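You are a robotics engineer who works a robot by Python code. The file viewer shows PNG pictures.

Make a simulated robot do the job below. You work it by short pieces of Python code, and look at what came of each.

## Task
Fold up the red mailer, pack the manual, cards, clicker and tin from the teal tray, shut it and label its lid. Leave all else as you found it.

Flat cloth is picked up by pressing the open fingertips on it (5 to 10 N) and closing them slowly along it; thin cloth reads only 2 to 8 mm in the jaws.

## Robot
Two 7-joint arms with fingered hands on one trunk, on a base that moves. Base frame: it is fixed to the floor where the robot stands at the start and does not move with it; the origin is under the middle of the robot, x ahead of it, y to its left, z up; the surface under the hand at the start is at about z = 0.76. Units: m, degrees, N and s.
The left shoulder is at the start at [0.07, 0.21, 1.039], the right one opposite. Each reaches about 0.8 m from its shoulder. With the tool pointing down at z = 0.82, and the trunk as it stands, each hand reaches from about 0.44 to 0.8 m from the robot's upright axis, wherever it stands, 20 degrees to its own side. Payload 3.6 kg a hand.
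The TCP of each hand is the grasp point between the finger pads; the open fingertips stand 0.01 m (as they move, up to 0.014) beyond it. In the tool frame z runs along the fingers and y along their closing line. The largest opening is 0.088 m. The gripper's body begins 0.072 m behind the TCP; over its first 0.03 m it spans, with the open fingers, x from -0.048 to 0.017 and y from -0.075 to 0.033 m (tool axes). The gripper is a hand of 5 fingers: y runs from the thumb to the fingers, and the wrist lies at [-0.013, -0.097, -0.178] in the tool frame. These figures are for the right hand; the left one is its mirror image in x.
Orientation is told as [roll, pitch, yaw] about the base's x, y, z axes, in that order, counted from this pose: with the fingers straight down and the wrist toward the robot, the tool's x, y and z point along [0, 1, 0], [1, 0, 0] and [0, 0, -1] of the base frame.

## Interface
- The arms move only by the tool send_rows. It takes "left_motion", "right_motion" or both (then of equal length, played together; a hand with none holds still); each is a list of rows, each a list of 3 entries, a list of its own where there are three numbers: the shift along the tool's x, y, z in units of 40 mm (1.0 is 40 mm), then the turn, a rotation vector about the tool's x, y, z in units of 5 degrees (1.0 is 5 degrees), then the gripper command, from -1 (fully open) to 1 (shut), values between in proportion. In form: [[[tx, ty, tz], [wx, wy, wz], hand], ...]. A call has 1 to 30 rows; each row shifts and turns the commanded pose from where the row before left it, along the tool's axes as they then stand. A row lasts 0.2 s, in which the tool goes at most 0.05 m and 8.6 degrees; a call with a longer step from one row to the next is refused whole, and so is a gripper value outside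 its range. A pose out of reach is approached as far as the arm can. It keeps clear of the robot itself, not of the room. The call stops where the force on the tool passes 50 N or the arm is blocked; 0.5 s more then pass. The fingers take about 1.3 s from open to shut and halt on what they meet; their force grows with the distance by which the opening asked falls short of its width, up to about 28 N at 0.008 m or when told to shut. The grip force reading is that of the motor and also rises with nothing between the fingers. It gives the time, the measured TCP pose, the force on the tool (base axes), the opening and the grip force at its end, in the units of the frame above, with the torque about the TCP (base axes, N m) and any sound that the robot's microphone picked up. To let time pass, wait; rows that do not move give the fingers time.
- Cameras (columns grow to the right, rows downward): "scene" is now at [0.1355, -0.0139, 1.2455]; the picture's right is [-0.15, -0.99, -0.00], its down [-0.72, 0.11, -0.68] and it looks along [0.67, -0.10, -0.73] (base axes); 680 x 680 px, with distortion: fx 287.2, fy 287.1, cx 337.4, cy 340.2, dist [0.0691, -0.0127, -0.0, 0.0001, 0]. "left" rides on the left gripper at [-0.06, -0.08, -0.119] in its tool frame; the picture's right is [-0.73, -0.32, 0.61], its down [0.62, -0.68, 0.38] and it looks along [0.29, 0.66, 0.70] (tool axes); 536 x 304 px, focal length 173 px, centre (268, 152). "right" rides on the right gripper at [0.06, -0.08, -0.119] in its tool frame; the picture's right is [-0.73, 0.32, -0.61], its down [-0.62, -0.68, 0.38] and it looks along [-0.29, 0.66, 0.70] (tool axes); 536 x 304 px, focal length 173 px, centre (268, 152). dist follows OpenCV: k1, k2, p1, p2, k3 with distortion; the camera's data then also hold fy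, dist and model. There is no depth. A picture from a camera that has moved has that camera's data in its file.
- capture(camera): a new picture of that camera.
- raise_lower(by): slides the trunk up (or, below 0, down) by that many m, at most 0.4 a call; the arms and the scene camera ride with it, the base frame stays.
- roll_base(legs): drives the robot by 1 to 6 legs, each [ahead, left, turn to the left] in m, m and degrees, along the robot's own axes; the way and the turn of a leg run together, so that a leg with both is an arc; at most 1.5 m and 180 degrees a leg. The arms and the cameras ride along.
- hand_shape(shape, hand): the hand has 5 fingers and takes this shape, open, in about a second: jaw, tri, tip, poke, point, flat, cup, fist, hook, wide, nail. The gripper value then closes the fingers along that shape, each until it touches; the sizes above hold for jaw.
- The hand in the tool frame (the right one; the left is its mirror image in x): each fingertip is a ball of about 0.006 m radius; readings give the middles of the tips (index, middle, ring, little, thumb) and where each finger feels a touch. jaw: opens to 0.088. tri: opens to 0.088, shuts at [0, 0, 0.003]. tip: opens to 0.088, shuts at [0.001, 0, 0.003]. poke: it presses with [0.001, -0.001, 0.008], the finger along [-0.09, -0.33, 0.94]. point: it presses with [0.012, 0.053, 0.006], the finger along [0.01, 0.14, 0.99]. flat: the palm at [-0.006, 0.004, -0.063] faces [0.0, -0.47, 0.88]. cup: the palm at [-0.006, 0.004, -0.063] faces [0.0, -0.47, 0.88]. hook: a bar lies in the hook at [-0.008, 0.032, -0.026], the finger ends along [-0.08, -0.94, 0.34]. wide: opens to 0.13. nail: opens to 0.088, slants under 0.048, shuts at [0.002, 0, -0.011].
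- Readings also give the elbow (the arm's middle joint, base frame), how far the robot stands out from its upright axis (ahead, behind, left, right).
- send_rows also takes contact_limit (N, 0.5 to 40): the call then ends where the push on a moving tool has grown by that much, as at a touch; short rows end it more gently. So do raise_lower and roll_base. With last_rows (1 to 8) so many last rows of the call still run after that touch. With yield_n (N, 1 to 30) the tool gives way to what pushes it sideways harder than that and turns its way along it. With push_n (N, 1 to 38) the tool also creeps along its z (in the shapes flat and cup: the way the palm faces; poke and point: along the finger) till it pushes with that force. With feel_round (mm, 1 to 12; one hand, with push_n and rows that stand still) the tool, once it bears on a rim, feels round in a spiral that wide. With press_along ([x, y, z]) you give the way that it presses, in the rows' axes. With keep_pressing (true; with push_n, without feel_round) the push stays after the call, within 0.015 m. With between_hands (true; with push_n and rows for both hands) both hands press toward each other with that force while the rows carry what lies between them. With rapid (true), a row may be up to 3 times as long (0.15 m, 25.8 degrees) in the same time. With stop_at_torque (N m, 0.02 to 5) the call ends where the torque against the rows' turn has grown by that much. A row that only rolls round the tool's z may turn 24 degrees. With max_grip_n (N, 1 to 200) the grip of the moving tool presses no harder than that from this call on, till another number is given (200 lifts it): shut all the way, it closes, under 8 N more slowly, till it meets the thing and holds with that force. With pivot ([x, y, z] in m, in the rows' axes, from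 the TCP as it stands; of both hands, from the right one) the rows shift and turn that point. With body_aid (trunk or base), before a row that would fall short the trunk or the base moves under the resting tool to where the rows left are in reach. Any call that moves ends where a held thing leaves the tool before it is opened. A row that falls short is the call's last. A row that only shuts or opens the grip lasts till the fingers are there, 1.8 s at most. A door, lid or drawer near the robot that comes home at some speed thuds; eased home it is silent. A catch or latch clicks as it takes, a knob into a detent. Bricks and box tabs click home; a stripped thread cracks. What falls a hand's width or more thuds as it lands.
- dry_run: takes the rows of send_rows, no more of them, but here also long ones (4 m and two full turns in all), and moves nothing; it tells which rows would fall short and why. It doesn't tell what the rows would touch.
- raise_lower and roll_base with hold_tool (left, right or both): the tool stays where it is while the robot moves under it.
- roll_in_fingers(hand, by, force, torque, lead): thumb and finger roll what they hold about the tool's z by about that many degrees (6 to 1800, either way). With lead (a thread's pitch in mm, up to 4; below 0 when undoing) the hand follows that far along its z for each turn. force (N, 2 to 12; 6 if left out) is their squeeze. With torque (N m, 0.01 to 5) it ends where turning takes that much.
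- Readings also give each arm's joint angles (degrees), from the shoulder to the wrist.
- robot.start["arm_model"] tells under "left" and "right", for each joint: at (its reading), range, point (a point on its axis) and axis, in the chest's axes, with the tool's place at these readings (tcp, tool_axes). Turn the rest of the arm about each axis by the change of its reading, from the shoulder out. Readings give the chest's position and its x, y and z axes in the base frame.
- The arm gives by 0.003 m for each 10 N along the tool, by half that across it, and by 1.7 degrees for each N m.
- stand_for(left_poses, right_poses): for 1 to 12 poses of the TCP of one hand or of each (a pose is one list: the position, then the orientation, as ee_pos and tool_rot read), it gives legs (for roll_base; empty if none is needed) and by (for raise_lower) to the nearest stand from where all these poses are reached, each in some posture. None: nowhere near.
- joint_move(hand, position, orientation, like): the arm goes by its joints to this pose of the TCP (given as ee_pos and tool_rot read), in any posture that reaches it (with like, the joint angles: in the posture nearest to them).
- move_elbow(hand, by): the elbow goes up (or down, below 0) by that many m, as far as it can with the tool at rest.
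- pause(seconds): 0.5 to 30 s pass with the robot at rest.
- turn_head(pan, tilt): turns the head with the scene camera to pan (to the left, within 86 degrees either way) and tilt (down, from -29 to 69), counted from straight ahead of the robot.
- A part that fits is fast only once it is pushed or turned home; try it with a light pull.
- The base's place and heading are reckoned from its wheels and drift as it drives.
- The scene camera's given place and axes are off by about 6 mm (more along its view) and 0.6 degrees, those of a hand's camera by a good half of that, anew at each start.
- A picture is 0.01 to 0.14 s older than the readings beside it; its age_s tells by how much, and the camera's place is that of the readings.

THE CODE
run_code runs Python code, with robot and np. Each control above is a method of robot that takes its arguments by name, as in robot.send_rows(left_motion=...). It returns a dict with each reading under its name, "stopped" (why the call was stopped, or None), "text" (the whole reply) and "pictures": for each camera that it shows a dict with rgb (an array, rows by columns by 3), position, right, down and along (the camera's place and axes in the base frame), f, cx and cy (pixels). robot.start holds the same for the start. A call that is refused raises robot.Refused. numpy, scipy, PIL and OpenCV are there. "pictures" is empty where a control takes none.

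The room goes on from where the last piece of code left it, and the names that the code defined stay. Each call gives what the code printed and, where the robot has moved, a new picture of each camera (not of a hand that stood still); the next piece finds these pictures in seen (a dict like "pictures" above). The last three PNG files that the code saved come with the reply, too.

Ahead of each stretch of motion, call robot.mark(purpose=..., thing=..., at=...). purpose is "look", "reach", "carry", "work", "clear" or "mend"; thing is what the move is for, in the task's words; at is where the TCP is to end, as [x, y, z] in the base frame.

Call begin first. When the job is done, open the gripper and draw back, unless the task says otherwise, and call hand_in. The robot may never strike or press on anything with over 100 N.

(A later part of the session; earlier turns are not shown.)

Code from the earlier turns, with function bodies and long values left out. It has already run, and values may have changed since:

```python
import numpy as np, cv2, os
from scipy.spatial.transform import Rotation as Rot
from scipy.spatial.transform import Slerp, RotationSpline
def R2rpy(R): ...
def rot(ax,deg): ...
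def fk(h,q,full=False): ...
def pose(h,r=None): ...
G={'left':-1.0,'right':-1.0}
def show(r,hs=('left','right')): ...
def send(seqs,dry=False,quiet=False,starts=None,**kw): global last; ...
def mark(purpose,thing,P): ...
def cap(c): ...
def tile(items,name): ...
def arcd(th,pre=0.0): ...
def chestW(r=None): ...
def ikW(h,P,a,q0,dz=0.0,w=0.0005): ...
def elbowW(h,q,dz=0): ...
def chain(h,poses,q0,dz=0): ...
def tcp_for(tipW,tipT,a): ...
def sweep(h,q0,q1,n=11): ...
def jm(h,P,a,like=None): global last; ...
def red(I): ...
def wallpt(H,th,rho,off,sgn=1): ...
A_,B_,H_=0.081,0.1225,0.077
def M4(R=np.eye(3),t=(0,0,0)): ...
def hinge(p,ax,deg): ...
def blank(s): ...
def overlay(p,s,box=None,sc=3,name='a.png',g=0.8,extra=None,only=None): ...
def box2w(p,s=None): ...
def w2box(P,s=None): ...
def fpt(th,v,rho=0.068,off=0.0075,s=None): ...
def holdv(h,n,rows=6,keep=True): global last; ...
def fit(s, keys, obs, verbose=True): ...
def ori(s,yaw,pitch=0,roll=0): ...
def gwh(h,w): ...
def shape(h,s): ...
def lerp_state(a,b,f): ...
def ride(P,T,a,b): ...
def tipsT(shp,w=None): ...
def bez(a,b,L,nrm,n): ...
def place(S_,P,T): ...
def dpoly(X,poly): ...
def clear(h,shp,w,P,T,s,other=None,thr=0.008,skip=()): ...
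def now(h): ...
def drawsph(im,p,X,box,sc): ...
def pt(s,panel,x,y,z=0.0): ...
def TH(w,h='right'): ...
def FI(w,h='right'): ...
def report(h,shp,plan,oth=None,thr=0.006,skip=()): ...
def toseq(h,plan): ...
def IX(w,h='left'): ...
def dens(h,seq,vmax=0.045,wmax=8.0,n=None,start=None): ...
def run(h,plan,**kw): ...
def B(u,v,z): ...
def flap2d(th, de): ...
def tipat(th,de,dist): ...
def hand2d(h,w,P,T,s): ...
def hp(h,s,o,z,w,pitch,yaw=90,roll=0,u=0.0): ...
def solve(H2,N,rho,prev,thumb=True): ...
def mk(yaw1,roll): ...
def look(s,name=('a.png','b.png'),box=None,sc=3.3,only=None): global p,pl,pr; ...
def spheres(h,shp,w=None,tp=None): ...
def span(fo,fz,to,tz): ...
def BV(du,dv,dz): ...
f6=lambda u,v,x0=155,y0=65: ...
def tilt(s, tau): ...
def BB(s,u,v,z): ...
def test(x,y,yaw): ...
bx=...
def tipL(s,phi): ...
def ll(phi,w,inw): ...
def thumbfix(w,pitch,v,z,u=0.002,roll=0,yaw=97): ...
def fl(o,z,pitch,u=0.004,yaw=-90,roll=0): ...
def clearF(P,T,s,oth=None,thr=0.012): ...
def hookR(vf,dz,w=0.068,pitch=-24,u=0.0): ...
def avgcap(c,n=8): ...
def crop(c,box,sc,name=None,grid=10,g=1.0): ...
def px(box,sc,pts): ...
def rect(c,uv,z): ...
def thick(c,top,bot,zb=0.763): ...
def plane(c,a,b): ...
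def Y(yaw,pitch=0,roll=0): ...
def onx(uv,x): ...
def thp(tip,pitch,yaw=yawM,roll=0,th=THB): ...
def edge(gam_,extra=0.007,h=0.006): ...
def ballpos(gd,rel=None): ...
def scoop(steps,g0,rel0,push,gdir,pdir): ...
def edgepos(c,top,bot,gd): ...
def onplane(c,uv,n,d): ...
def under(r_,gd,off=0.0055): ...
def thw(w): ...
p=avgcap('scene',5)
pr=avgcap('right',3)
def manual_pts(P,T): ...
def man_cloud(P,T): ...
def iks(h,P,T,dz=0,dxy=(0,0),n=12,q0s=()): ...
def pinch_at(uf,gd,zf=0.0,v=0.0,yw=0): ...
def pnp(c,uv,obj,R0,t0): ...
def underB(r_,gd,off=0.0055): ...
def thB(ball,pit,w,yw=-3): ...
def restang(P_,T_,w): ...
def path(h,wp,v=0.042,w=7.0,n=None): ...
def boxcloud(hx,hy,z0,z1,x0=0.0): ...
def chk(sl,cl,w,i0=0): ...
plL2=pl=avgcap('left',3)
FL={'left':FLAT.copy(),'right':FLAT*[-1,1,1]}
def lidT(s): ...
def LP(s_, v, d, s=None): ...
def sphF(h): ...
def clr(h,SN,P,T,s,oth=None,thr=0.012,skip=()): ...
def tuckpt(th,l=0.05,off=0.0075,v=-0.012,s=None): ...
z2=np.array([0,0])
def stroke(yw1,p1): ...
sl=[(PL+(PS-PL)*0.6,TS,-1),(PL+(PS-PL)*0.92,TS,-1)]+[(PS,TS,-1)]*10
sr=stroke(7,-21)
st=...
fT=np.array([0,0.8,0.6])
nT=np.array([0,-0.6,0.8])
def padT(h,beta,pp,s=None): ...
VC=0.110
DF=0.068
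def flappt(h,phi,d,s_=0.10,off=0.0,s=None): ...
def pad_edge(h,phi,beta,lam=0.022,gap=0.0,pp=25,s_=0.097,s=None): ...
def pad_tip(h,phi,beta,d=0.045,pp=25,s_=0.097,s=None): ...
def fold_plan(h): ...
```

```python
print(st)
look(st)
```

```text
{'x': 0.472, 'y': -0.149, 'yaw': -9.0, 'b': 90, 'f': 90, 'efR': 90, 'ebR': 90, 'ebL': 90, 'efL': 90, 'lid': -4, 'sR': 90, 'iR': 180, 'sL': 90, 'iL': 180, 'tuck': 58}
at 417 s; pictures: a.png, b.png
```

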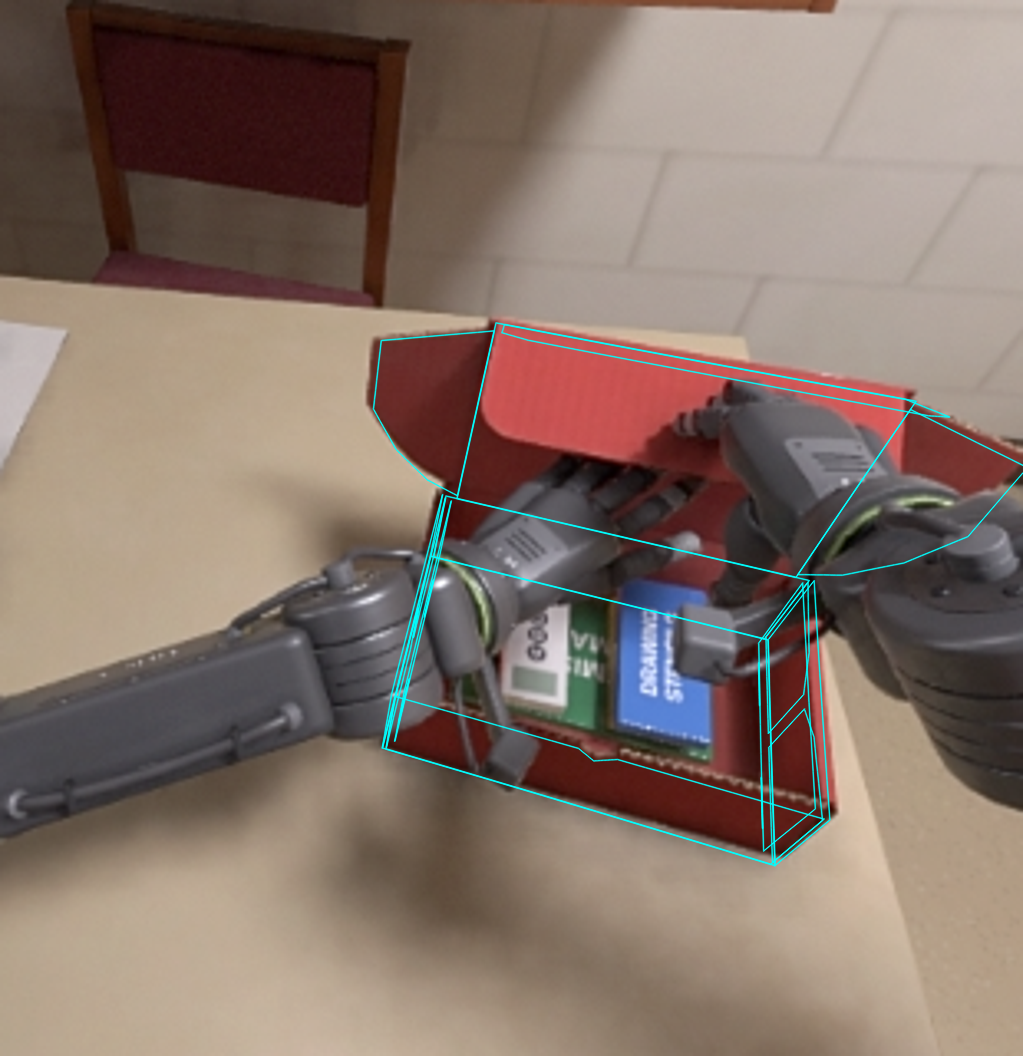

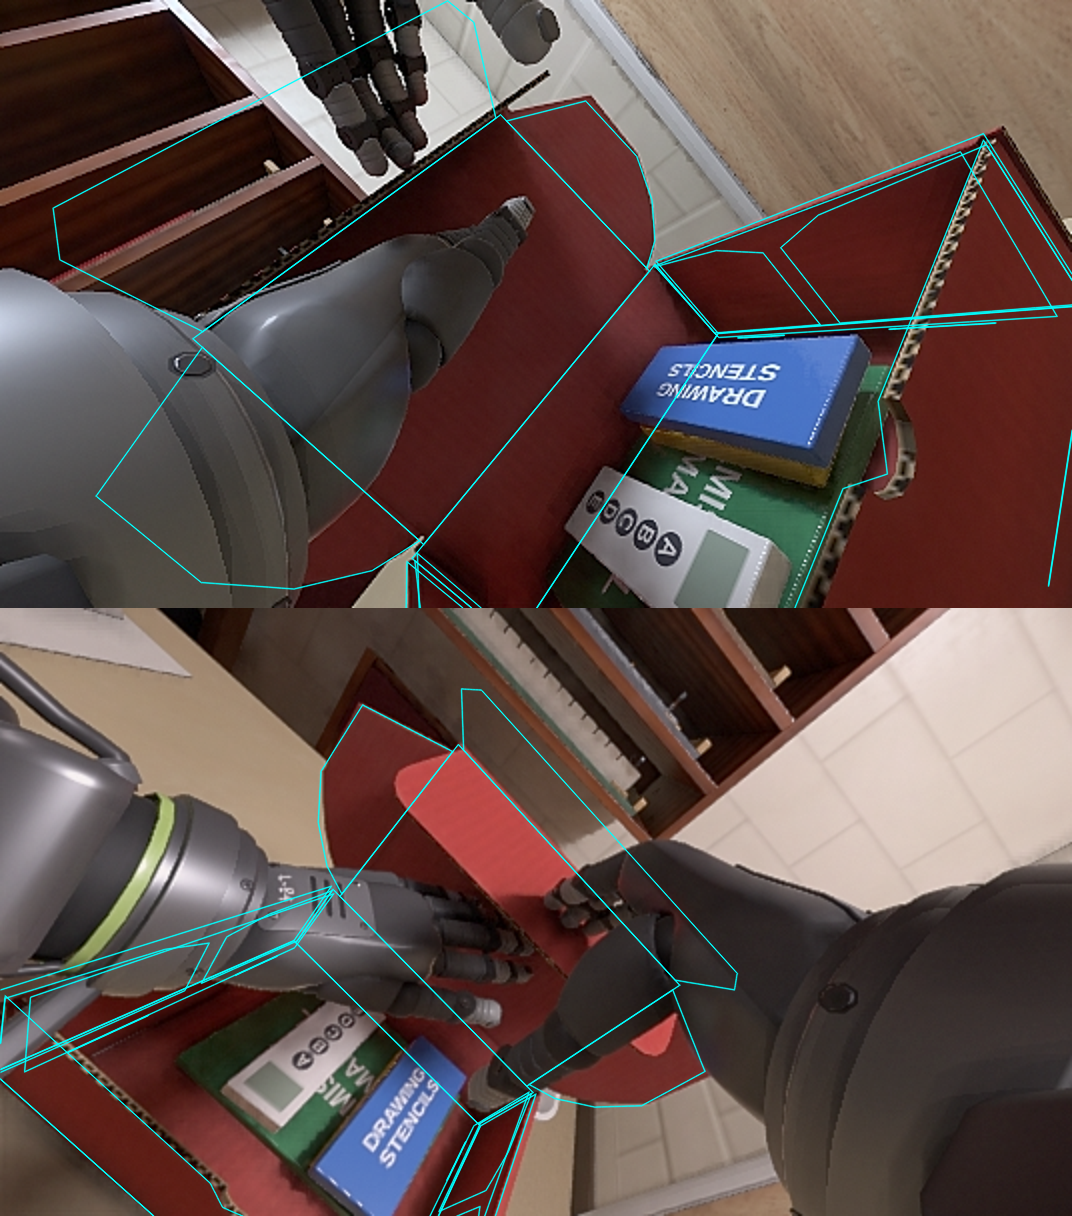

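```python
def fold_plan2(h,pp,s_=0.10,s=None):
    s=s or st
    return [(pad_edge(h,0,35,0.022,0.008,pp,s_,s),0)]+[(pad_edge(h,ph,be,0.022,0,pp,s_,s),ph) for ph,be in ((0,35),(10,34),(22,30),(35,26),(48,24),(62,22))]+[(pad_tip(h,ph,be,0.045,pp,s_,s),ph) for ph,be in ((75,19),(86,16),(96,14))]
def drag_plan(h,pp,s_=0.10,s=None,ls=(6,16,26,36,44,50)):
    s=s or st
    return [(pad_tip(h,96,14,0.045,pp,s_,dict(s,lid=l)),l) for l in ls]
def pinch(al,th,lf=0.035,lt=0.045,v=0.0,s=None):
    s=dict(s or st,lid=90-al)
    pf=LP(0.157-lf,v,-0.0073,s); pt=tuckpt(th,lt,0.0073,v,s)
    y=pf-pt; D=np.linalg.norm(y); y/=D; x=rot([0,0,1],s['yaw'])@np.array([0,1.,0]); z=np.cross(x,y)
    T=np.c_[x,y,z]; return (pf+pt)/2-0.0028*z,T,D-0.012
for al,th in ((42,58),(38,70),(35,85),(33,98),(31,107),(26,107),(21,104)):
    P,T,w=pinch(al,th); print(al,th,np.round(P,3),np.round(R2rpy(T)),round(w,3))
RRg=np.array(robot.start['arm_model']['right']['range'])
def chainq(h,poses,q0,dz=0,dxy=(0,0)):
    q=np.array(q0,float); out=[]
    for P,T in poses:
        q,e,ea=ikW(h,np.array(P)-[dxy[0],dxy[1],0],T,q,dz); out.append((q.copy(),e,ea))
    return out
def marg(out): 
    return round(min(float(np.minimum(q-RRg[:,0],RRg[:,1]-q).min()) for q,e,ea in out)), round(max(e for q,e,ea in out),3)
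for dx in (0,-0.08,-0.14):
  for dz in (0,0.08):
    for pp in (25,40,55):
        res=[]
        for h,q0 in (('left',[40,30,-50,90,0,0,60]),('right',[-11,69,3,105,119,-37,38])):
            ps=[x[0] for x in fold_plan2(h,pp)[::3]+drag_plan(h,pp)[1::2]]
            best=None
            for qq in (q0,[30,30,-50,100,0,0,60],[20,40,-20,100,90,0,0]):
                o=chainq(h,ps,qq,dz,(dx,0)); m=marg(o)
                if best is None or (m[1]<0.003 and m[0]>best[0][0]): best=(m,np.round(o[0][0]).astype(int),np.round(o[-1][0]).astype(int))
            res.append(best)
        print(dx,dz,pp,*res)
```

```text
42 58 [ 0.43  -0.142  0.935] [ 0.  9. -9.] 0.065
38 70 [ 0.425 -0.142  0.921] [ 0. -1. -9.] 0.062
35 85 [ 0.424 -0.141  0.909] [ -0. -13.  -9.] 0.057
33 98 [ 0.425 -0.142  0.901] [  0. -23.  -9.] 0.052
31 107 [ 0.425 -0.142  0.895] [  0. -30.  -9.] 0.048
26 107 [ 0.421 -0.141  0.884] [  0. -35.  -9.] 0.048
21 104 [ 0.417 -0.14   0.872] [ -0. -38.  -9.] 0.049
0 0 25 ((15, np.float64(0.0)), array([ 40,  36, -47, 102,  75, -41,  74]), array([  2,  21, -47, 128,   0, -49, 115])) ((1, np.float64(0.0)), array([-11,  69,   3, 105, 119, -37,  39]), array([-39,  31,   8, 139,  37, -32,  89]))
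0 0 40 ((5, np.float64(0.0)), array([ 48,  31, -47,  99,  71, -61,  85]), array([ 25,  25, -58, 129,  14, -69, 132])) ((1, np.float64(0.002)), array([  8,  74, -10, 105, 105, -49,  63]), array([-28,  39,   8, 143,  39, -56, 105]))
0 0 55 ((1, np.float64(0.0)), array([ 56,  22, -46,  89,  70, -80,  90]), array([ 49,  26, -70, 123,  37, -76, 146])) ((3, np.float64(0.0)), array([ 30,  65, -19, 100,  92, -74,  77]), array([ -4,  73, -16, 141,  49, -56, 137]))
0 0.08 25 ((26, np.float64(0.0)), array([ 34,  33, -49,  93,  81, -34,  59]), array([ -9,  13, -38, 114,   5, -33,  97])) ((13, np.float64(0.0)), array([ -7,  58,  -4,  96, 117, -39,  28]), array([-37,  27,   2, 125,  47, -21,  70]))
0 0.08 40 ((15, np.float64(0.0)), array([ 41,  29, -48,  93,  69, -53,  76]), array([ 11,  22, -52, 118,   8, -56, 121])) ((10, np.float64(0.0)), array([  5,  66, -14,  99, 102, -45,  54]), array([-31,  42,  -3, 131,  30, -39, 107]))
0 0.08 55 ((2, np.float64(0.0)), array([ 49,  22, -49,  86,  67, -71,  84]), array([ 27,  22, -59, 115,  25, -72, 129])) ((11, np.float64(0.0)), array([ 21,  62, -21,  97,  88, -66,  71]), array([-12,  60, -17, 132,  39, -52, 126]))
-0.08 0 25 ((26, np.float64(0.0)), array([ 47,  25, -43,  79,  84, -46,  57]), array([ 12,  16, -41, 115,  12, -46, 107])) ((14, np.float64(0.0)), array([ 20,  57, -14,  88, 108, -48,  42]), array([-19,  36,  -1, 128,  34, -36,  97]))
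-0.08 0 40 ((13, np.float64(0.0)), array([ 57,  22, -47,  74,  78, -60,  70]), array([ 33,  22, -54, 114,  24, -63, 125])) ((14, np.float64(0.0)), array([ 33,  57, -21,  86,  94, -63,  61]), array([ -4,  55, -13, 130,  38, -50, 121]))
-0.08 0 55 ((7, np.float64(0.0)), array([ 70,  16, -56,  61,  81, -72,  75]), array([ 52,  23, -65, 107,  44, -70, 134])) ((6, np.float64(0.0)), array([ 53,  56, -39,  79,  91, -75,  70]), array([ 29,  67, -42, 125,  56, -56, 131]))
-0.08 0.08 25 ((30, np.float64(0.0)), array([ 43,  22, -45,  69,  92, -41,  41]), array([  4,  10, -36, 102,  16, -33,  91])) ((25, np.float64(0.0)), array([ 17,  50, -15,  79, 109, -47,  29]), array([-20,  28,  -3, 115,  43, -26,  78]))
-0.08 0.08 40 ((21, np.float64(0.0)), array([ 50,  19, -46,  67,  77, -55,  60]), array([ 21,  18, -49, 104,  19, -52, 114])) ((23, np.float64(0.0)), array([ 27,  52, -22,  80,  94, -56,  51]), array([-10,  44, -14, 119,  35, -42, 109]))
-0.08 0.08 55 ((10, np.float64(0.0)), array([ 60,  12, -50,  56,  73, -69,  68]), array([ 37,  18, -58,  99,  34, -65, 122])) ((13, np.float64(0.0)), array([ 44,  52, -37,  75,  89, -68,  64]), array([ 16,  60, -39, 117,  47, -50, 126]))
-0.14 0 25 ((31, np.float64(0.0)), array([ 56,  15, -41,  55,  91, -50,  41]), array([ 20,  13, -39, 103,  20, -43, 101])) ((25, np.float64(0.0)), array([ 35,  47, -20,  71, 103, -54,  38]), array([ -5,  37,  -8, 118,  36, -37,  98]))
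-0.14 0 40 ((18, np.float64(0.0)), array([ 66,  11, -45,  47,  82, -62,  54]), array([ 38,  19, -52, 101,  31, -58, 117])) ((18, np.float64(0.0)), array([ 50,  50, -34,  68,  95, -63,  54]), array([ 17,  58, -31, 118,  42, -46, 124]))
-0.14 0 55 ((9, np.float64(0.001)), array([ 83,  -3, -57,  11,  90, -70,  48]), array([ 60,  21, -69,  92,  52, -62, 127])) ((2, np.float64(0.0)), array([ 63,  43, -39,  57,  85, -79,  61]), array([ 34,  57, -40, 112,  58, -61, 122]))
-0.14 0.08 25 ((25, np.float64(0.0)), array([ 52,   9, -37,  41,  95, -49,  23]), array([ 12,   6, -33,  90,  26, -32,  82])) ((30, np.float64(0.0)), array([ 34,  43, -24,  60, 110, -51,  23]), array([ -7,  32, -11, 105,  41, -26,  84]))
-0.14 0.08 40 ((24, np.float64(0.0)), array([ 61,   6, -42,  35,  83, -57,  41]), array([ 28,  14, -47,  91,  27, -49, 106])) ((23, np.float64(0.0)), array([ 44,  45, -34,  60,  97, -58,  43]), array([  8,  47, -27, 108,  38, -39, 113]))
-0.14 0.08 55 ((9, np.float64(0.003)), array([ 76,  -4, -56,  11,  88, -61,  44]), array([ 51,  18, -68,  84,  46, -55, 122])) ((9, np.float64(0.0)), array([ 56,  40, -39,  52,  85, -72,  54]), array([ 26,  52, -40, 104,  52, -53, 117]))
at 417 s; pictures: none, as the robot has not moved
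```

```python
def backpose(yawrel,pp,tilt=0,v=0.0,z=0.060,gap=0.0,s=None):
    # left flat hand behind the back wall, fingers toward -v and down, palm toward the robot
    s=s or st; T_,hh,n=padT('left',yawrel,pp,s)
    tip=box2w([A_+0.0075+gap,v,z],s)
    return tip-T_@FL['left'][1],T_
for yr,pp in ((90,40),(100,40),(105,50),(110,60),(80,40)):
    P,T=backpose(yr,pp); print(yr,pp,np.round(P,3),np.round(R2rpy(T)),clr('left',sphF('left'),P,T,dict(st,lid=50,dL=90,dR=90),thr=0.01))
    for dx,dz in ((0,0.14),(-0.09,0.08),(0,0.08),(-0.05,0.08)):
        print('  ',dx,dz,iks('left',P,T,dz,(dx,0),5,q0s=[[50,20,-50,60,80,-50,60]])[:1])
for dx,dz in ((0,0.14),(-0.09,0.08),(-0.05,0.08),(-0.09,0.03)):
    ps=[pinch(al,th)[:2] for al,th in ((42,58),(35,85),(31,107),(21,104))]
    for q0 in ([0,45,-15,120,35,-45,110],):
        o=chainq('right',ps,q0,dz,(dx,0)); print(dx,dz,marg(o),[np.round(x[0]).astype(int).tolist() for x in o])
```

```text
90 40 [ 0.503 -0.111  0.106] [-63.  31. -55.] []
   0 0.14 []
   -0.09 0.08 []
   0 0.08 []
   -0.05 0.08 []
100 40 [ 0.513 -0.102  0.106] [-63.  31. -65.] []
   0 0.14 []
   -0.09 0.08 []
   0 0.08 []
   -0.05 0.08 []
105 50 [ 0.515 -0.106  0.113] [-54.  38. -65.] []
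   0 0.14 []
   -0.09 0.08 []
   0 0.08 []
   -0.05 0.08 []
110 60 [ 0.515 -0.111  0.118] [-44.  44. -63.] []
   0 0.14 []
   -0.09 0.08 []
   0 0.08 []
   -0.05 0.08 []
80 40 [ 0.495 -0.122  0.106] [-63.  31. -45.] []
   0 0.14 []
   -0.09 0.08 []
   0 0.08 []
   -0.05 0.08 []
0 0.14 (1, np.float64(0.0)) [[54, 46, -86, 118, 30, -80, 87], [21, 42, -67, 121, -14, -80, 83], [17, 40, -74, 114, -41, -77, 95], [14, 38, -77, 106, -56, -78, 105]]
-0.09 0.08 (1, np.float64(0.0)) [[63, 41, -79, 105, 42, -80, 74], [54, 43, -85, 114, 7, -79, 90], [47, 41, -90, 112, -20, -80, 100], [39, 39, -89, 106, -36, -80, 104]]
-0.05 0.08 (1, np.float64(0.0)) [[68, 45, -88, 114, 43, -80, 83], [82, 39, -122, 122, 13, -80, 117], [29, 42, -74, 118, -29, -80, 90], [25, 40, -78, 113, -44, -79, 98]]
-0.09 0.03 (1, np.float64(0.0)) [[77, 42, -88, 108, 52, -80, 78], [76, 44, -103, 119, 19, -80, 100], [34, 40, -67, 119, -20, -80, 82], [30, 40, -72, 115, -35, -78, 90]]
at 417 s; pictures: none, as the robot has not moved
```

```python
for yr,pp in ((90,40),(100,40),(105,50),(110,60),(80,40)):
    P,T=backpose(yr,pp,z=0.822); print(yr,pp,np.round(P,3),np.round(R2rpy(T)),clr('left',sphF('left'),P,T,dict(st,lid=50,dL=90,dR=90),thr=0.01))
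    for dx,dz in ((0,0.14),(-0.09,0.08),(0,0.08),(-0.05,0.08)):
        print('  ',dx,dz,iks('left',P,T,dz,(dx,0),4,q0s=[[50,20,-50,60,80,-50,60]])[:1])
for dx,dz in ((0,0.14),(-0.09,0.08),(0,0.08)):
    for al,th in ((42,58),(21,104)):
        P,T,w=pinch(al,th)
        for h in ('right','left'):
            print(dx,dz,al,h,iks(h,P,T,dz,(dx,0),6,q0s=[[0,45,-15,120,35,-45,110],[-10,70,0,120,20,-50,120],[0,20,-30,110,0,-40,90]])[:2])
```

```text
90 40 [ 0.503 -0.111  0.868] [-63.  31. -55.] ['b:f2_8 -4', 'lid:f0_8 -2']
   0 0.14 []
   -0.09 0.08 []
   0 0.08 []
   -0.05 0.08 []
100 40 [ 0.513 -0.102  0.868] [-63.  31. -65.] ['b:f0_8 -2', 'lid:f0_8 -2']
   0 0.14 []
   -0.09 0.08 []
   0 0.08 []
   -0.05 0.08 []
105 50 [ 0.515 -0.106  0.875] [-54.  38. -65.] ['b:f0_8 -4', 'lid:f0_8 -4']
   0 0.14 []
   -0.09 0.08 []
   0 0.08 []
   -0.05 0.08 []
110 60 [ 0.515 -0.111  0.88 ] [-44.  44. -63.] ['b:f0_8 -6', 'lid:f0_8 -6']
   0 0.14 []
   -0.09 0.08 []
   0 0.08 []
   -0.05 0.08 []
80 40 [ 0.495 -0.122  0.868] [-63.  31. -45.] ['b:f2_8 -7', 'lid:palm -4', 'dL:palm 8']
   0 0.14 []
   -0.09 0.08 []
   0 0.08 []
   -0.05 0.08 []
0 0.14 42 right [(16, [88, 39, -126, 118, 38, -65, 110], [0.32, -0.38, 1.29]), (1, [103, 25, -146, 118, 39, -53, 128], [0.35, -0.33, 1.35])]
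0 0.14 42 left [(12, [88, -11, -124, 84, 58, -59, 104], [0.36, 0.13, 1.29]), (9, [74, -4, -108, 84, 46, -72, 93], [0.36, 0.16, 1.22])]
0 0.14 21 right [(25, [-9, 27, -46, 106, -68, -56, 93], [0.04, -0.33, 1.03]), (24, [-9, 27, -46, 106, -68, -57, 93], [0.04, -0.33, 1.03])]
0 0.14 21 left [(20, [11, -2, -72, 77, -67, -61, 90], [0.13, 0.17, 1.02]), (20, [9, -3, -69, 77, -70, -58, 89], [0.12, 0.16, 1.01])]
-0.09 0.08 42 right [(9, [77, 41, -96, 105, 48, -72, 82], [0.31, -0.39, 1.19]), (4, [68, 41, -86, 105, 45, -77, 77], [0.3, -0.39, 1.16])]
-0.09 0.08 42 left [(15, [86, -8, -111, 69, 65, -62, 80], [0.37, 0.14, 1.22]), (6, [72, -5, -90, 69, 47, -75, 71], [0.35, 0.15, 1.16])]
-0.09 0.08 21 right [(27, [2, 23, -40, 107, -51, -54, 75], [0.1, -0.31, 0.96]), (24, [5, 26, -44, 107, -50, -57, 78], [0.11, -0.33, 0.97])]
-0.09 0.08 21 left [(20, [23, -3, -67, 78, -53, -58, 80], [0.2, 0.16, 0.98]), (18, [19, -5, -62, 78, -56, -54, 77], [0.18, 0.15, 0.97])]
0 0.08 42 right [(5, [111, 30, -142, 125, 48, -55, 120], [0.33, -0.35, 1.33]), (2, [78, 47, -103, 125, 42, -79, 96], [0.29, -0.42, 1.2])]
0 0.08 42 left [(14, [95, -9, -119, 91, 64, -63, 102], [0.37, 0.14, 1.27]), (10, [102, -13, -126, 91, 71, -55, 107], [0.36, 0.12, 1.3])]
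0 0.08 21 right [(24, [-13, 26, -41, 119, -61, -57, 79], [0.03, -0.33, 0.97]), (19, [-8, 30, -46, 119, -59, -62, 82], [0.05, -0.35, 0.98])]
0 0.08 21 left [(20, [7, -2, -67, 91, -64, -61, 75], [0.12, 0.17, 0.95]), (19, [4, -4, -63, 91, -66, -58, 73], [0.1, 0.16, 0.95])]
at 417 s; pictures: none, as the robot has not moved
```

```python
def backR(beta,pp,v=-0.02,z=0.824,gap=0.0,s=None):
    s=s or st; T_,hh,n=padT('right',beta,pp,s)
    tips=FL['right'][:4]@T_.T; u=rot([0,0,1],s['yaw'])@np.array([1.,0,0])
    k=int(np.argmin(tips[:3]@u))
    tip=box2w([A_+0.0013+0.0058+gap,v,z],s)
    return tip-tips[k],T_,k
s50=dict(st,lid=50,dL=90,dR=90)
for be,pp in ((90,40),(90,55),(75,40),(75,55),(60,55),(60,70),(80,65)):
    P,T,k=backR(be,pp); print(be,pp,k,np.round(P,3),np.round(R2rpy(T)),clr('right',sphF('right'),P,T,s50,thr=0.01))
    for dz in (0.04,0.10):
        print('  ',dz,iks('right',P,T,dz,(0,0),4,q0s=[[50,50,-40,80,90,-60,60]])[:1])
def pinchL(al,th,yw=-25,rl=12,lf=0.035,lt=0.045,v=0.0,s=None):
    P,T,w=pinch(al,th,lf,lt,v,s)
    return P,T@rot([0,0,1],-yw)@rot([0,1,0],-rl),w
for yw,rl in ((0,0),(-25,12),(-35,20),(0,25)):
  for dz in (0.10,):
    ps=[pinchL(al,th,yw,rl)[:2] for al,th in ((40,62),(35,85),(31,107),(21,104))]
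    print(yw,rl,[np.round(R2rpy(p_[1])).tolist() for p_ in ps])
    for q0 in ([40,15,-70,100,10,-60,100],[10,10,-50,100,-20,-50,90]):
        o=chainq('left',ps,q0,dz); print('   ',dz,marg(o),[np.round(x[0]).astype(int).tolist() for x in o])
```

```text
90 40 2 [ 0.494 -0.195  0.878] [63. 31. 37.] ['b:f2_8 0', 'lid:f1_7 6']
   0.04 [(6, [60, 42, -80, 56, 132, -75, -2], [0.28, -0.4, 1.1])]
   0.1 [(3, [75, 26, -144, 40, 12, 71, 149], [0.33, -0.33, 1.18])]
90 55 2 [ 0.496 -0.18   0.882] [49. 41. 28.] ['b:f2_8 0', 'lid:f0_8 3']
   0.04 [(1, [57, 40, -67, 64, 106, -80, 19], [0.29, -0.39, 1.09])]
   0.1 [(1, [81, 29, -135, 53, -16, 59, 171], [0.34, -0.34, 1.21])]
75 40 2 [ 0.493 -0.179  0.878] [63. 31. 22.] ['b:f3_8 -6', 'lid:f3_6 4']
   0.04 [(9, [35, 42, -40, 73, 104, -72, 21], [0.22, -0.4, 1.03])]
   0.1 [(14, [78, 38, -133, 61, 5, 49, 157], [0.31, -0.39, 1.2])]
75 55 2 [ 0.499 -0.165  0.882] [49. 41. 13.] ['b:f3_8 -6', 'lid:f3_7 -1']
   0.04 [(24, [69, 48, -92, 76, 121, -57, 31], [0.28, -0.42, 1.13])]
   0.1 [(21, [55, 42, -78, 67, 112, -60, 26], [0.27, -0.4, 1.14])]
60 55 2 [ 0.505 -0.151  0.882] [49. 41. -2.] ['b:f3_7 -6', 'lid:f3_6 -4']
   0.04 [(40, [74, 51, -101, 86, -62, 41, -131], [0.27, -0.43, 1.15])]
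   0.1 [(37, [57, 47, -85, 77, 110, -44, 45], [0.26, -0.42, 1.15])]
60 70 2 [ 0.515 -0.139  0.882] [ 31.  49. -14.] ['b:f3_7 -3', 'lid:f3_7 -4']
   0.04 [(25, [77, 43, -101, 80, -72, 56, -116], [0.3, -0.4, 1.16])]
   0.1 [(31, [73, 38, -105, 72, 112, -50, 57], [0.31, -0.38, 1.19])]
80 65 2 [ 0.501 -0.16   0.882] [38. 46. 10.] ['b:f3_8 -3', 'lid:f3_8 -2']
   0.04 [(21, [81, 41, -107, 73, 123, -60, 33], [0.31, -0.39, 1.16])]
   0.1 [(16, [64, 37, -88, 63, 109, -65, 31], [0.3, -0.37, 1.16])]
0 0 [[-0.0, 5.0, -9.0], [-0.0, -13.0, -9.0], [0.0, -30.0, -9.0], [-0.0, -38.0, -9.0]]
    0.1 (1, np.float64(0.006)) [[73, -2, -102, 91, 40, -80, 94], [81, -10, -123, 96, 27, -80, 121], [88, -22, -142, 95, 23, -80, 144], [84, -22, -146, 93, 16, -80, 147]]
    0.1 (1, np.float64(0.006)) [[73, -2, -102, 91, 40, -80, 94], [81, -10, -123, 96, 27, -80, 121], [88, -22, -142, 95, 23, -80, 144], [84, -22, -146, 93, 16, -80, 147]]
-25 12 [[-14.0, 5.0, -34.0], [-6.0, -12.0, -35.0], [2.0, -27.0, -37.0], [7.0, -34.0, -40.0]]
    0.1 (18, np.float64(0.0)) [[55, 10, -82, 95, 39, -63, 56], [47, 13, -85, 102, 10, -59, 63], [40, 14, -89, 101, -19, -55, 71], [35, 14, -91, 97, -37, -52, 78]]
    0.1 (7, np.float64(0.0)) [[37, 4, -61, 95, 28, -74, 38], [29, 8, -66, 102, 6, -62, 41], [21, 10, -68, 101, -20, -48, 47], [14, 10, -68, 97, -39, -39, 55]]
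-35 20 [[-23.0, 4.0, -44.0], [-12.0, -11.0, -45.0], [-2.0, -24.0, -48.0], [4.0, -31.0, -51.0]]
    0.1 (26, np.float64(0.0)) [[52, 12, -76, 91, 54, -55, 36], [43, 15, -77, 99, 27, -48, 41], [32, 16, -74, 100, 1, -40, 42], [23, 16, -71, 98, -16, -32, 43]]
    0.1 (12, np.float64(0.0)) [[36, 5, -56, 91, 44, -69, 23], [28, 10, -59, 99, 25, -56, 22], [20, 11, -60, 100, 6, -41, 21], [12, 11, -58, 98, -6, -30, 20]]
0 25 [[-25.0, 5.0, -9.0], [-25.0, -13.0, -9.0], [-25.0, -30.0, -9.0], [-25.0, -38.0, -9.0]]
    0.1 (12, np.float64(0.0)) [[47, 11, -78, 101, 23, -69, 85], [39, 14, -83, 104, -6, -62, 92], [34, 14, -87, 99, -35, -56, 103], [30, 14, -91, 92, -53, -55, 114]]
    0.1 (6, np.float64(0.0)) [[27, 3, -57, 101, 12, -75, 63], [20, 8, -62, 104, -10, -59, 68], [12, 9, -63, 99, -38, -42, 79], [8, 9, -64, 92, -62, -35, 96]]
at 417 s; pictures: none, as the robot has not moved
```

```python
Pr,Tr=pose('right')
mark('clear','lid tuck',Pr+[0,0,0.09])
last=robot.raise_lower(by=0.09,hold_tool='left'); show(last)
print(last['chest position'])
look(st,box=(200,200,600,560),sc=2.6)
```

```text
L pos [ 0.4888 -0.1376  0.8686] rpy [  0.4 -37.8 -46.3] F [-0.6  0.2  0.1] M [-0.02  0.    0.04] w 0.0 gf 0.1 q [ 24  12 -63  86 -17 -18  46]
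R pos [ 0.4607 -0.1666  1.0638] rpy [  0.2 -20.7   5.5] F [ 0.2 -0.  -0.4] M [ 0.    0.   -0.03] w 0.0823 gf 0.1 q [-52 137  30 142  14 -64 123]
[0.0378, -0.2662, 1.2615]
at 419 s; pictures: scene, right, a.png, b.png
```

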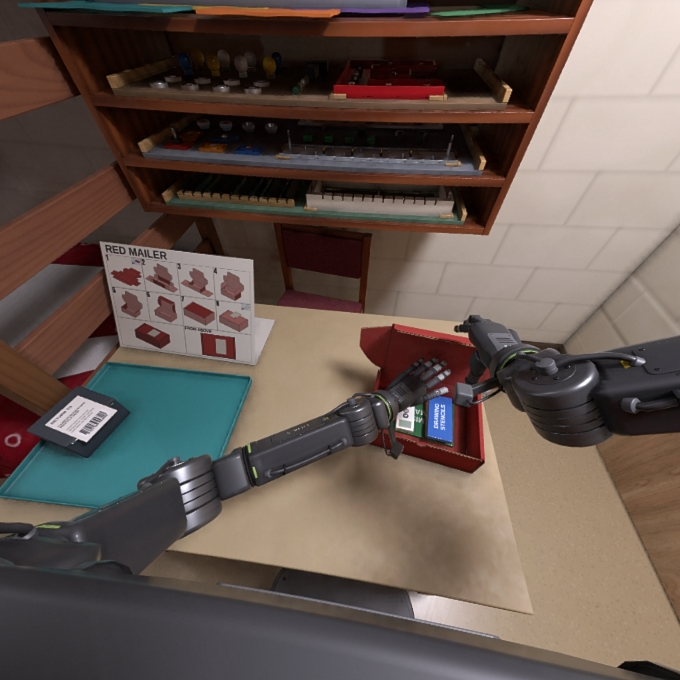

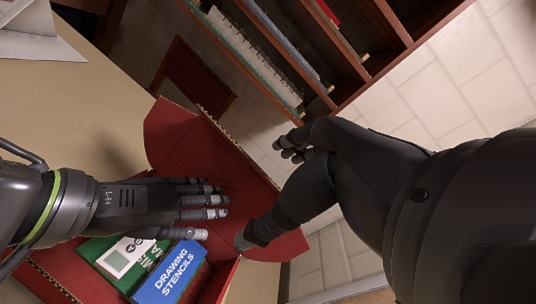

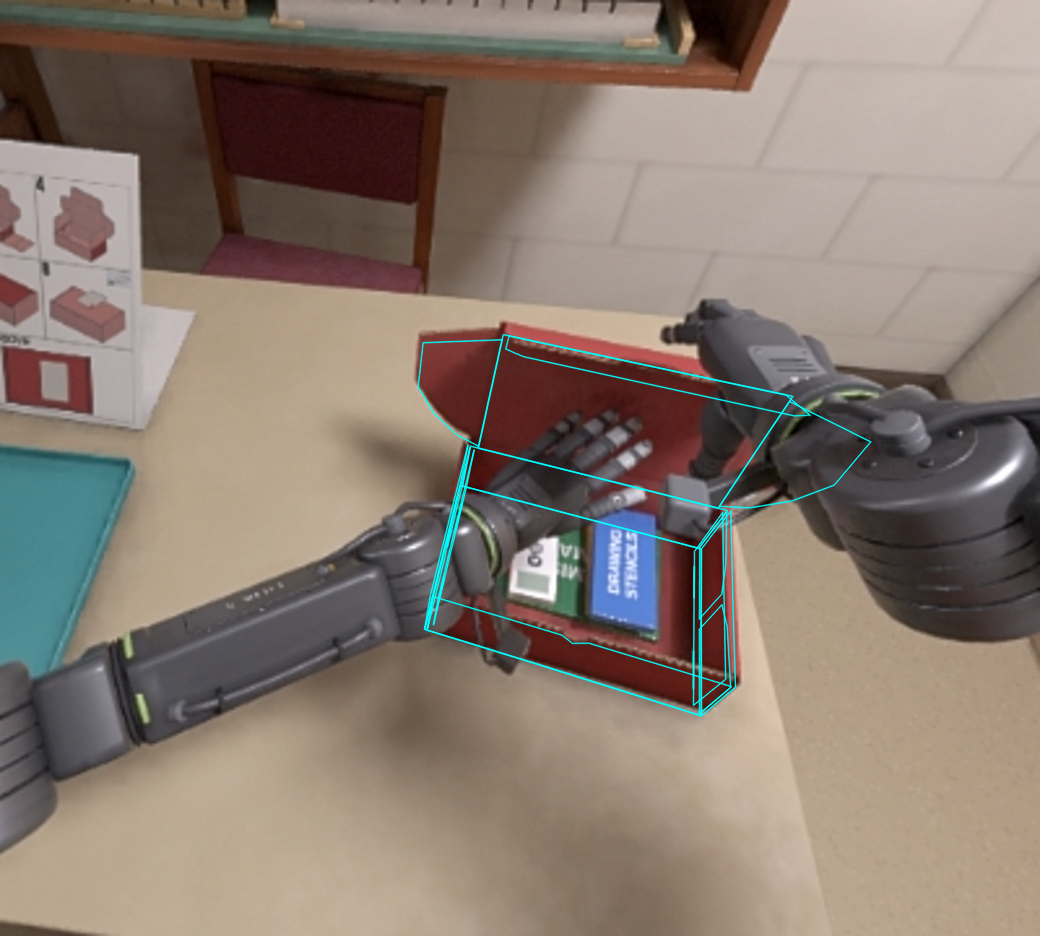

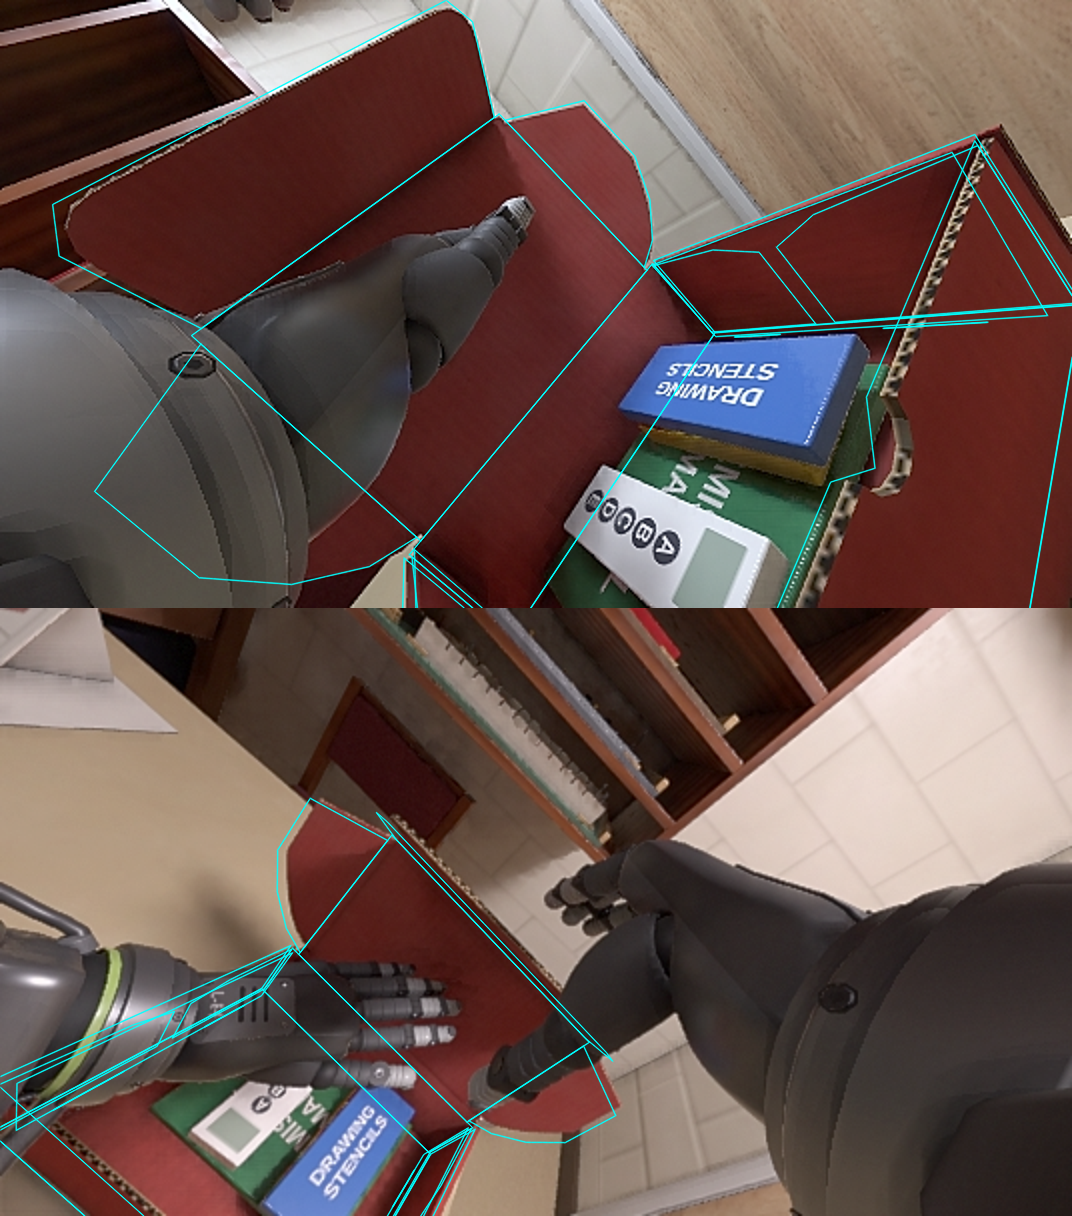

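```python
PP=38; SS=0.10
preL=pad_edge('left',0,35,0.022,0.025,PP,SS); preR=pad_edge('right',0,35,0.022,0.025,PP,SS)
print(np.round(preL[0],3),np.round(R2rpy(preL[1])),np.round(preR[0],3),np.round(R2rpy(preR[1])))
def slerpT(A,B_,f): return Slerp([0,1],Rot.from_matrix([A,B_]))([f]).as_matrix()[0]
Pl,Tl=pose('left'); Pr,Tr=pose('right')
wpL=[(Pl+[-0.04,0.04,0.02],slerpT(Tl,preL[1],0.1),-1),(np.array([0.44,-0.01,0.925]),slerpT(Tl,preL[1],0.5),-1),(np.array([0.485,0.035,0.965]),slerpT(Tl,preL[1],0.9),-1),(preL[0],preL[1],-1)]
wpR=[(np.array([0.465,-0.26,1.06]),slerpT(Tr,preR[1],0.4),-1),(np.array([0.485,-0.335,1.02]),slerpT(Tr,preR[1],0.85),-1),(preR[0],preR[1],-1)]
G['right']=-1
n=max(len(path('left',wpL)),len(path('right',wpR)))
sL=path('left',wpL,n=n); sR=path('right',wpR,n=n); print(n,len(sL),len(sR))
for i in range(n):
    print(i,clr('left',sphF('left'),sL[i][0],sL[i][1],st,thr=0.015),clr('right',sphF('right'),sR[i][0],sR[i][1],st,thr=0.02))
send({'left':sL,'right':sR},dry=True)
o=chainq('right',[x[:2] for x in sR],last['right_joint angles']); print([np.round(x[0]).astype(int).tolist() for x in o[::3]],np.round(o[-1][0]),marg(o))
o=chainq('left',[x[:2] for x in sL],last['left_joint angles']); print([np.round(x[0]).astype(int).tolist() for x in o[::3]],np.round(o[-1][0]),marg(o))
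```

```text
[0.549 0.006 0.983] [-65.  30.  -0.] [ 0.498 -0.32   0.983] [ 65.  30. -18.]
16 16 16
0 [] []
1 [] []
2 [] []
3 [] []
4 [] []
5 [] []
6 [] []
7 [] []
8 [] []
9 [] []
10 [] []
11 [] []
12 [] []
13 [] []
14 [] []
15 [] []
every row is in reach
left fingertips at the last pose, as now bent (base frame): [[0.657, -0.163, 0.96], [0.656, -0.157, 0.939], [0.641, -0.148, 0.93], [0.616, -0.134, 0.928], [0.643, -0.157, 1.002]]
right fingertips at the last pose, as now bent (base frame): [[0.617, -0.518, 0.962], [0.61, -0.521, 0.951], [0.604, -0.529, 0.94], [0.596, -0.548, 0.937], [0.529, -0.506, 1.007]]
[[-50, 133, 28, 142, 14, -60, 122], [-39, 117, 17, 137, 21, -39, 118], [-25, 114, 0, 128, 33, -18, 116], [-27, 120, -9, 115, 41, 6, 123], [-41, 122, -7, 102, 45, 24, 134], [-58, 123, 4, 95, 50, 31, 139]] [-58. 123.   4.  95.  50.  31. 139.] (2, np.float64(0.0))
[[23, 16, -63, 92, -14, -21, 47], [21, 29, -60, 109, 3, -31, 55], [23, 37, -57, 114, 21, -34, 63], [27, 42, -54, 114, 42, -37, 69], [32, 43, -52, 107, 65, -41, 71], [42, 31, -51, 90, 75, -48, 71]] [ 42.  31. -51.  90.  75. -48.  71.] (29, np.float64(0.0))
at 419 s; pictures: scene
```

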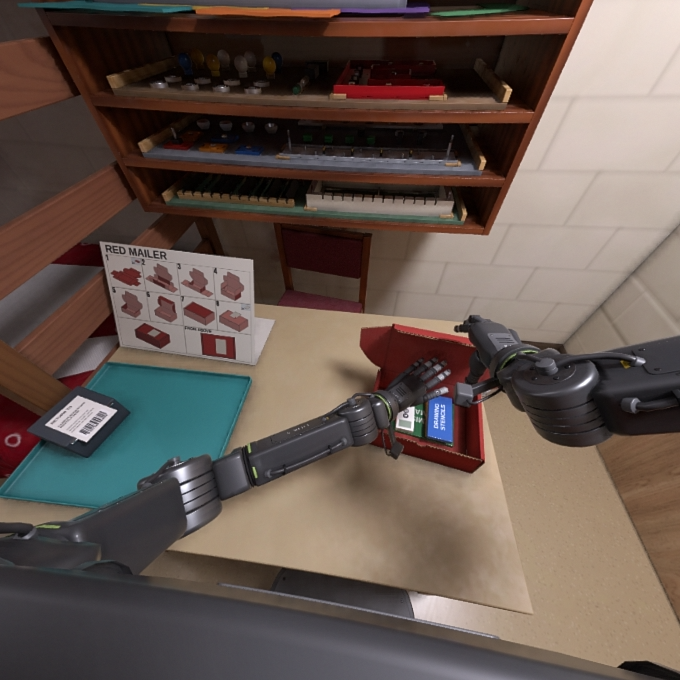

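```python
def fkW(h,q):
    c,A=chestW(); p_,t_=fk(h,np.array(q,float))[:2]; return A@p_+c,A@t_
q0=np.array(last['right_joint angles'])
tgt=pad_edge('right',0,35,0.022,0.04,PP,SS)
for qq in ([5,66,-14,99,102,-45,54],[25,55,-45,99,100,-45,60]):
    q1,e,ea=ikW('right',tgt[0],tgt[1],qq); print(np.round(q1),e,ea,np.round(elbowW('right',q1),2))
    for f in np.linspace(0,1,9):
        P,T=fkW('right',q0+(q1-q0)*f); print('  ',round(f,2),np.round(P,3),np.round(R2rpy(T)),clr('right',sphF('right'),P,T,st,oth=now('left'),thr=0.04))
ps=[x[0] for x in fold_plan2('right',PP,SS)[::3]+drag_plan('right',PP,SS)[1::2]]
for qq in ([5,66,-14,99,102,-45,54],[25,55,-45,99,100,-45,60],[-58,123,4,95,50,31,139]):
    o=chainq('right',ps,qq); print(marg(o),[np.round(x[0]).astype(int).tolist() for x in o])
```

```text
[  6.  63. -12.  91. 106. -49.  44.] 4.162515827537266e-07 0.0008749397643809703 [ 0.11 -0.48  1.12]
   0.0 [ 0.459 -0.166  1.064] [  0. -21.   6.] []
   0.12 [ 0.487 -0.259  1.072] [ -3. -18.  -8.] []
   0.25 [ 0.489 -0.337  1.071] [ -2. -13. -21.] []
   0.38 [ 0.478 -0.392  1.06 ] [  2.  -5. -31.] []
   0.5 [ 0.465 -0.421  1.039] [  9.   5. -37.] []
   0.62 [ 0.458 -0.425  1.016] [ 19.  15. -39.] []
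   0.75 [ 0.463 -0.408  0.996] [ 31.  23. -35.] []
   0.88 [ 0.479 -0.376  0.984] [ 47.  28. -27.] []
   1.0 [ 0.504 -0.333  0.983] [ 65.  30. -18.] ['dR:f2_8 36']
[ 13.  70. -26.  91. 117. -41.  40.] 1.2445739566180769e-06 0.002004071187261254 [ 0.12 -0.5   1.15]
   0.0 [ 0.459 -0.166  1.064] [  0. -21.   6.] []
   0.12 [ 0.481 -0.263  1.065] [ -4. -16.  -8.] []
   0.25 [ 0.478 -0.341  1.06 ] [ -4.  -9. -20.] []
   0.38 [ 0.463 -0.392  1.046] [  1.  -1. -30.] []
   0.5 [ 0.45  -0.416  1.027] [  8.   9. -35.] []
   0.62 [ 0.445 -0.416  1.007] [ 19.  18. -36.] []
   0.75 [ 0.453 -0.398  0.991] [ 32.  26. -32.] []
   0.88 [ 0.474 -0.369  0.983] [ 49.  29. -25.] []
   1.0 [ 0.504 -0.333  0.983] [ 65.  30. -18.] ['dR:f2_8 36']
(11, np.float64(0.0)) [[2, 65, -13, 98, 103, -43, 50], [-9, 71, -9, 110, 96, -31, 64], [-19, 57, 2, 124, 62, -39, 93], [-15, 44, -1, 130, 40, -51, 106], [-24, 42, 0, 133, 36, -47, 105], [-30, 39, 0, 132, 33, -41, 103], [-32, 38, -2, 130, 31, -36, 101]]
(11, np.float64(0.0)) [[12, 74, -30, 98, 115, -34, 45], [8, 81, -34, 110, 109, -20, 58], [-19, 65, -3, 124, 60, -32, 100], [-14, 50, -5, 130, 38, -47, 113], [-24, 48, -3, 133, 33, -43, 113], [-30, 45, -3, 132, 29, -38, 111], [-32, 43, -5, 130, 27, -34, 109]]
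(1, np.float64(0.027)) [[-57, 121, 5, 99, 51, 27, 137], [-53, 110, 9, 110, 53, 13, 130], [-65, 98, 27, 124, 8, -11, 171], [-65, 106, 30, 129, 19, -23, 171], [-65, 103, 25, 132, 15, -24, 171], [-65, 104, 21, 132, 12, -22, 171], [-65, 107, 18, 131, 14, -20, 171]]
at 419 s; pictures: none, as the robot has not moved
```

```python
tgt=pad_edge('right',0,35,0.022,0.035,PP,SS)
mark('reach','right dust flap',tgt[0])
shape('right','flat'); G['right']=-1
jm('right',tgt[0],tgt[1],like=[4,65,-13,94,104,-46,47])
if not last['stopped']:
    preL=pad_edge('left',0,35,0.022,0.035,PP,SS); wpL[-1]=(preL[0],preL[1],-1)
    mark('reach','left dust flap',preL[0])
    r=send({'left':path('left',wpL)})
look(st,box=(280,240,600,520),sc=3.2)
```

```text
right flat [[0.0096, 0.0792, -0.0187], [-0.0092, 0.0865, -0.0138], [-0.0278, 0.077, -0.0154], [-0.0453, 0.0628, -0.0281], [0.04, 0.0438, -0.0373]] 0.0002 None
R pos [ 0.5034 -0.3288  0.9829] rpy [ 65.1  29.6 -17.3] F [ 0.4 -0.9  0.3] M [-0.03 -0.04  0.01] w 0.0002 gf 0.1 q [  5  63 -11  92 106 -48  45]
L pos [0.5552 0.0152 0.9822] rpy [-64.8  29.3  -0.5] F [-0.3  0.7  0. ] M [ 0.06 -0.03 -0.02] w 0.0 gf 0.3 q [ 43  32 -51  88  78 -48  69]
   > left joints allow a turn about the tool's z of: [90.0, -80.0]
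at 427 s; pictures: scene, right, left, a.png, b.png
```

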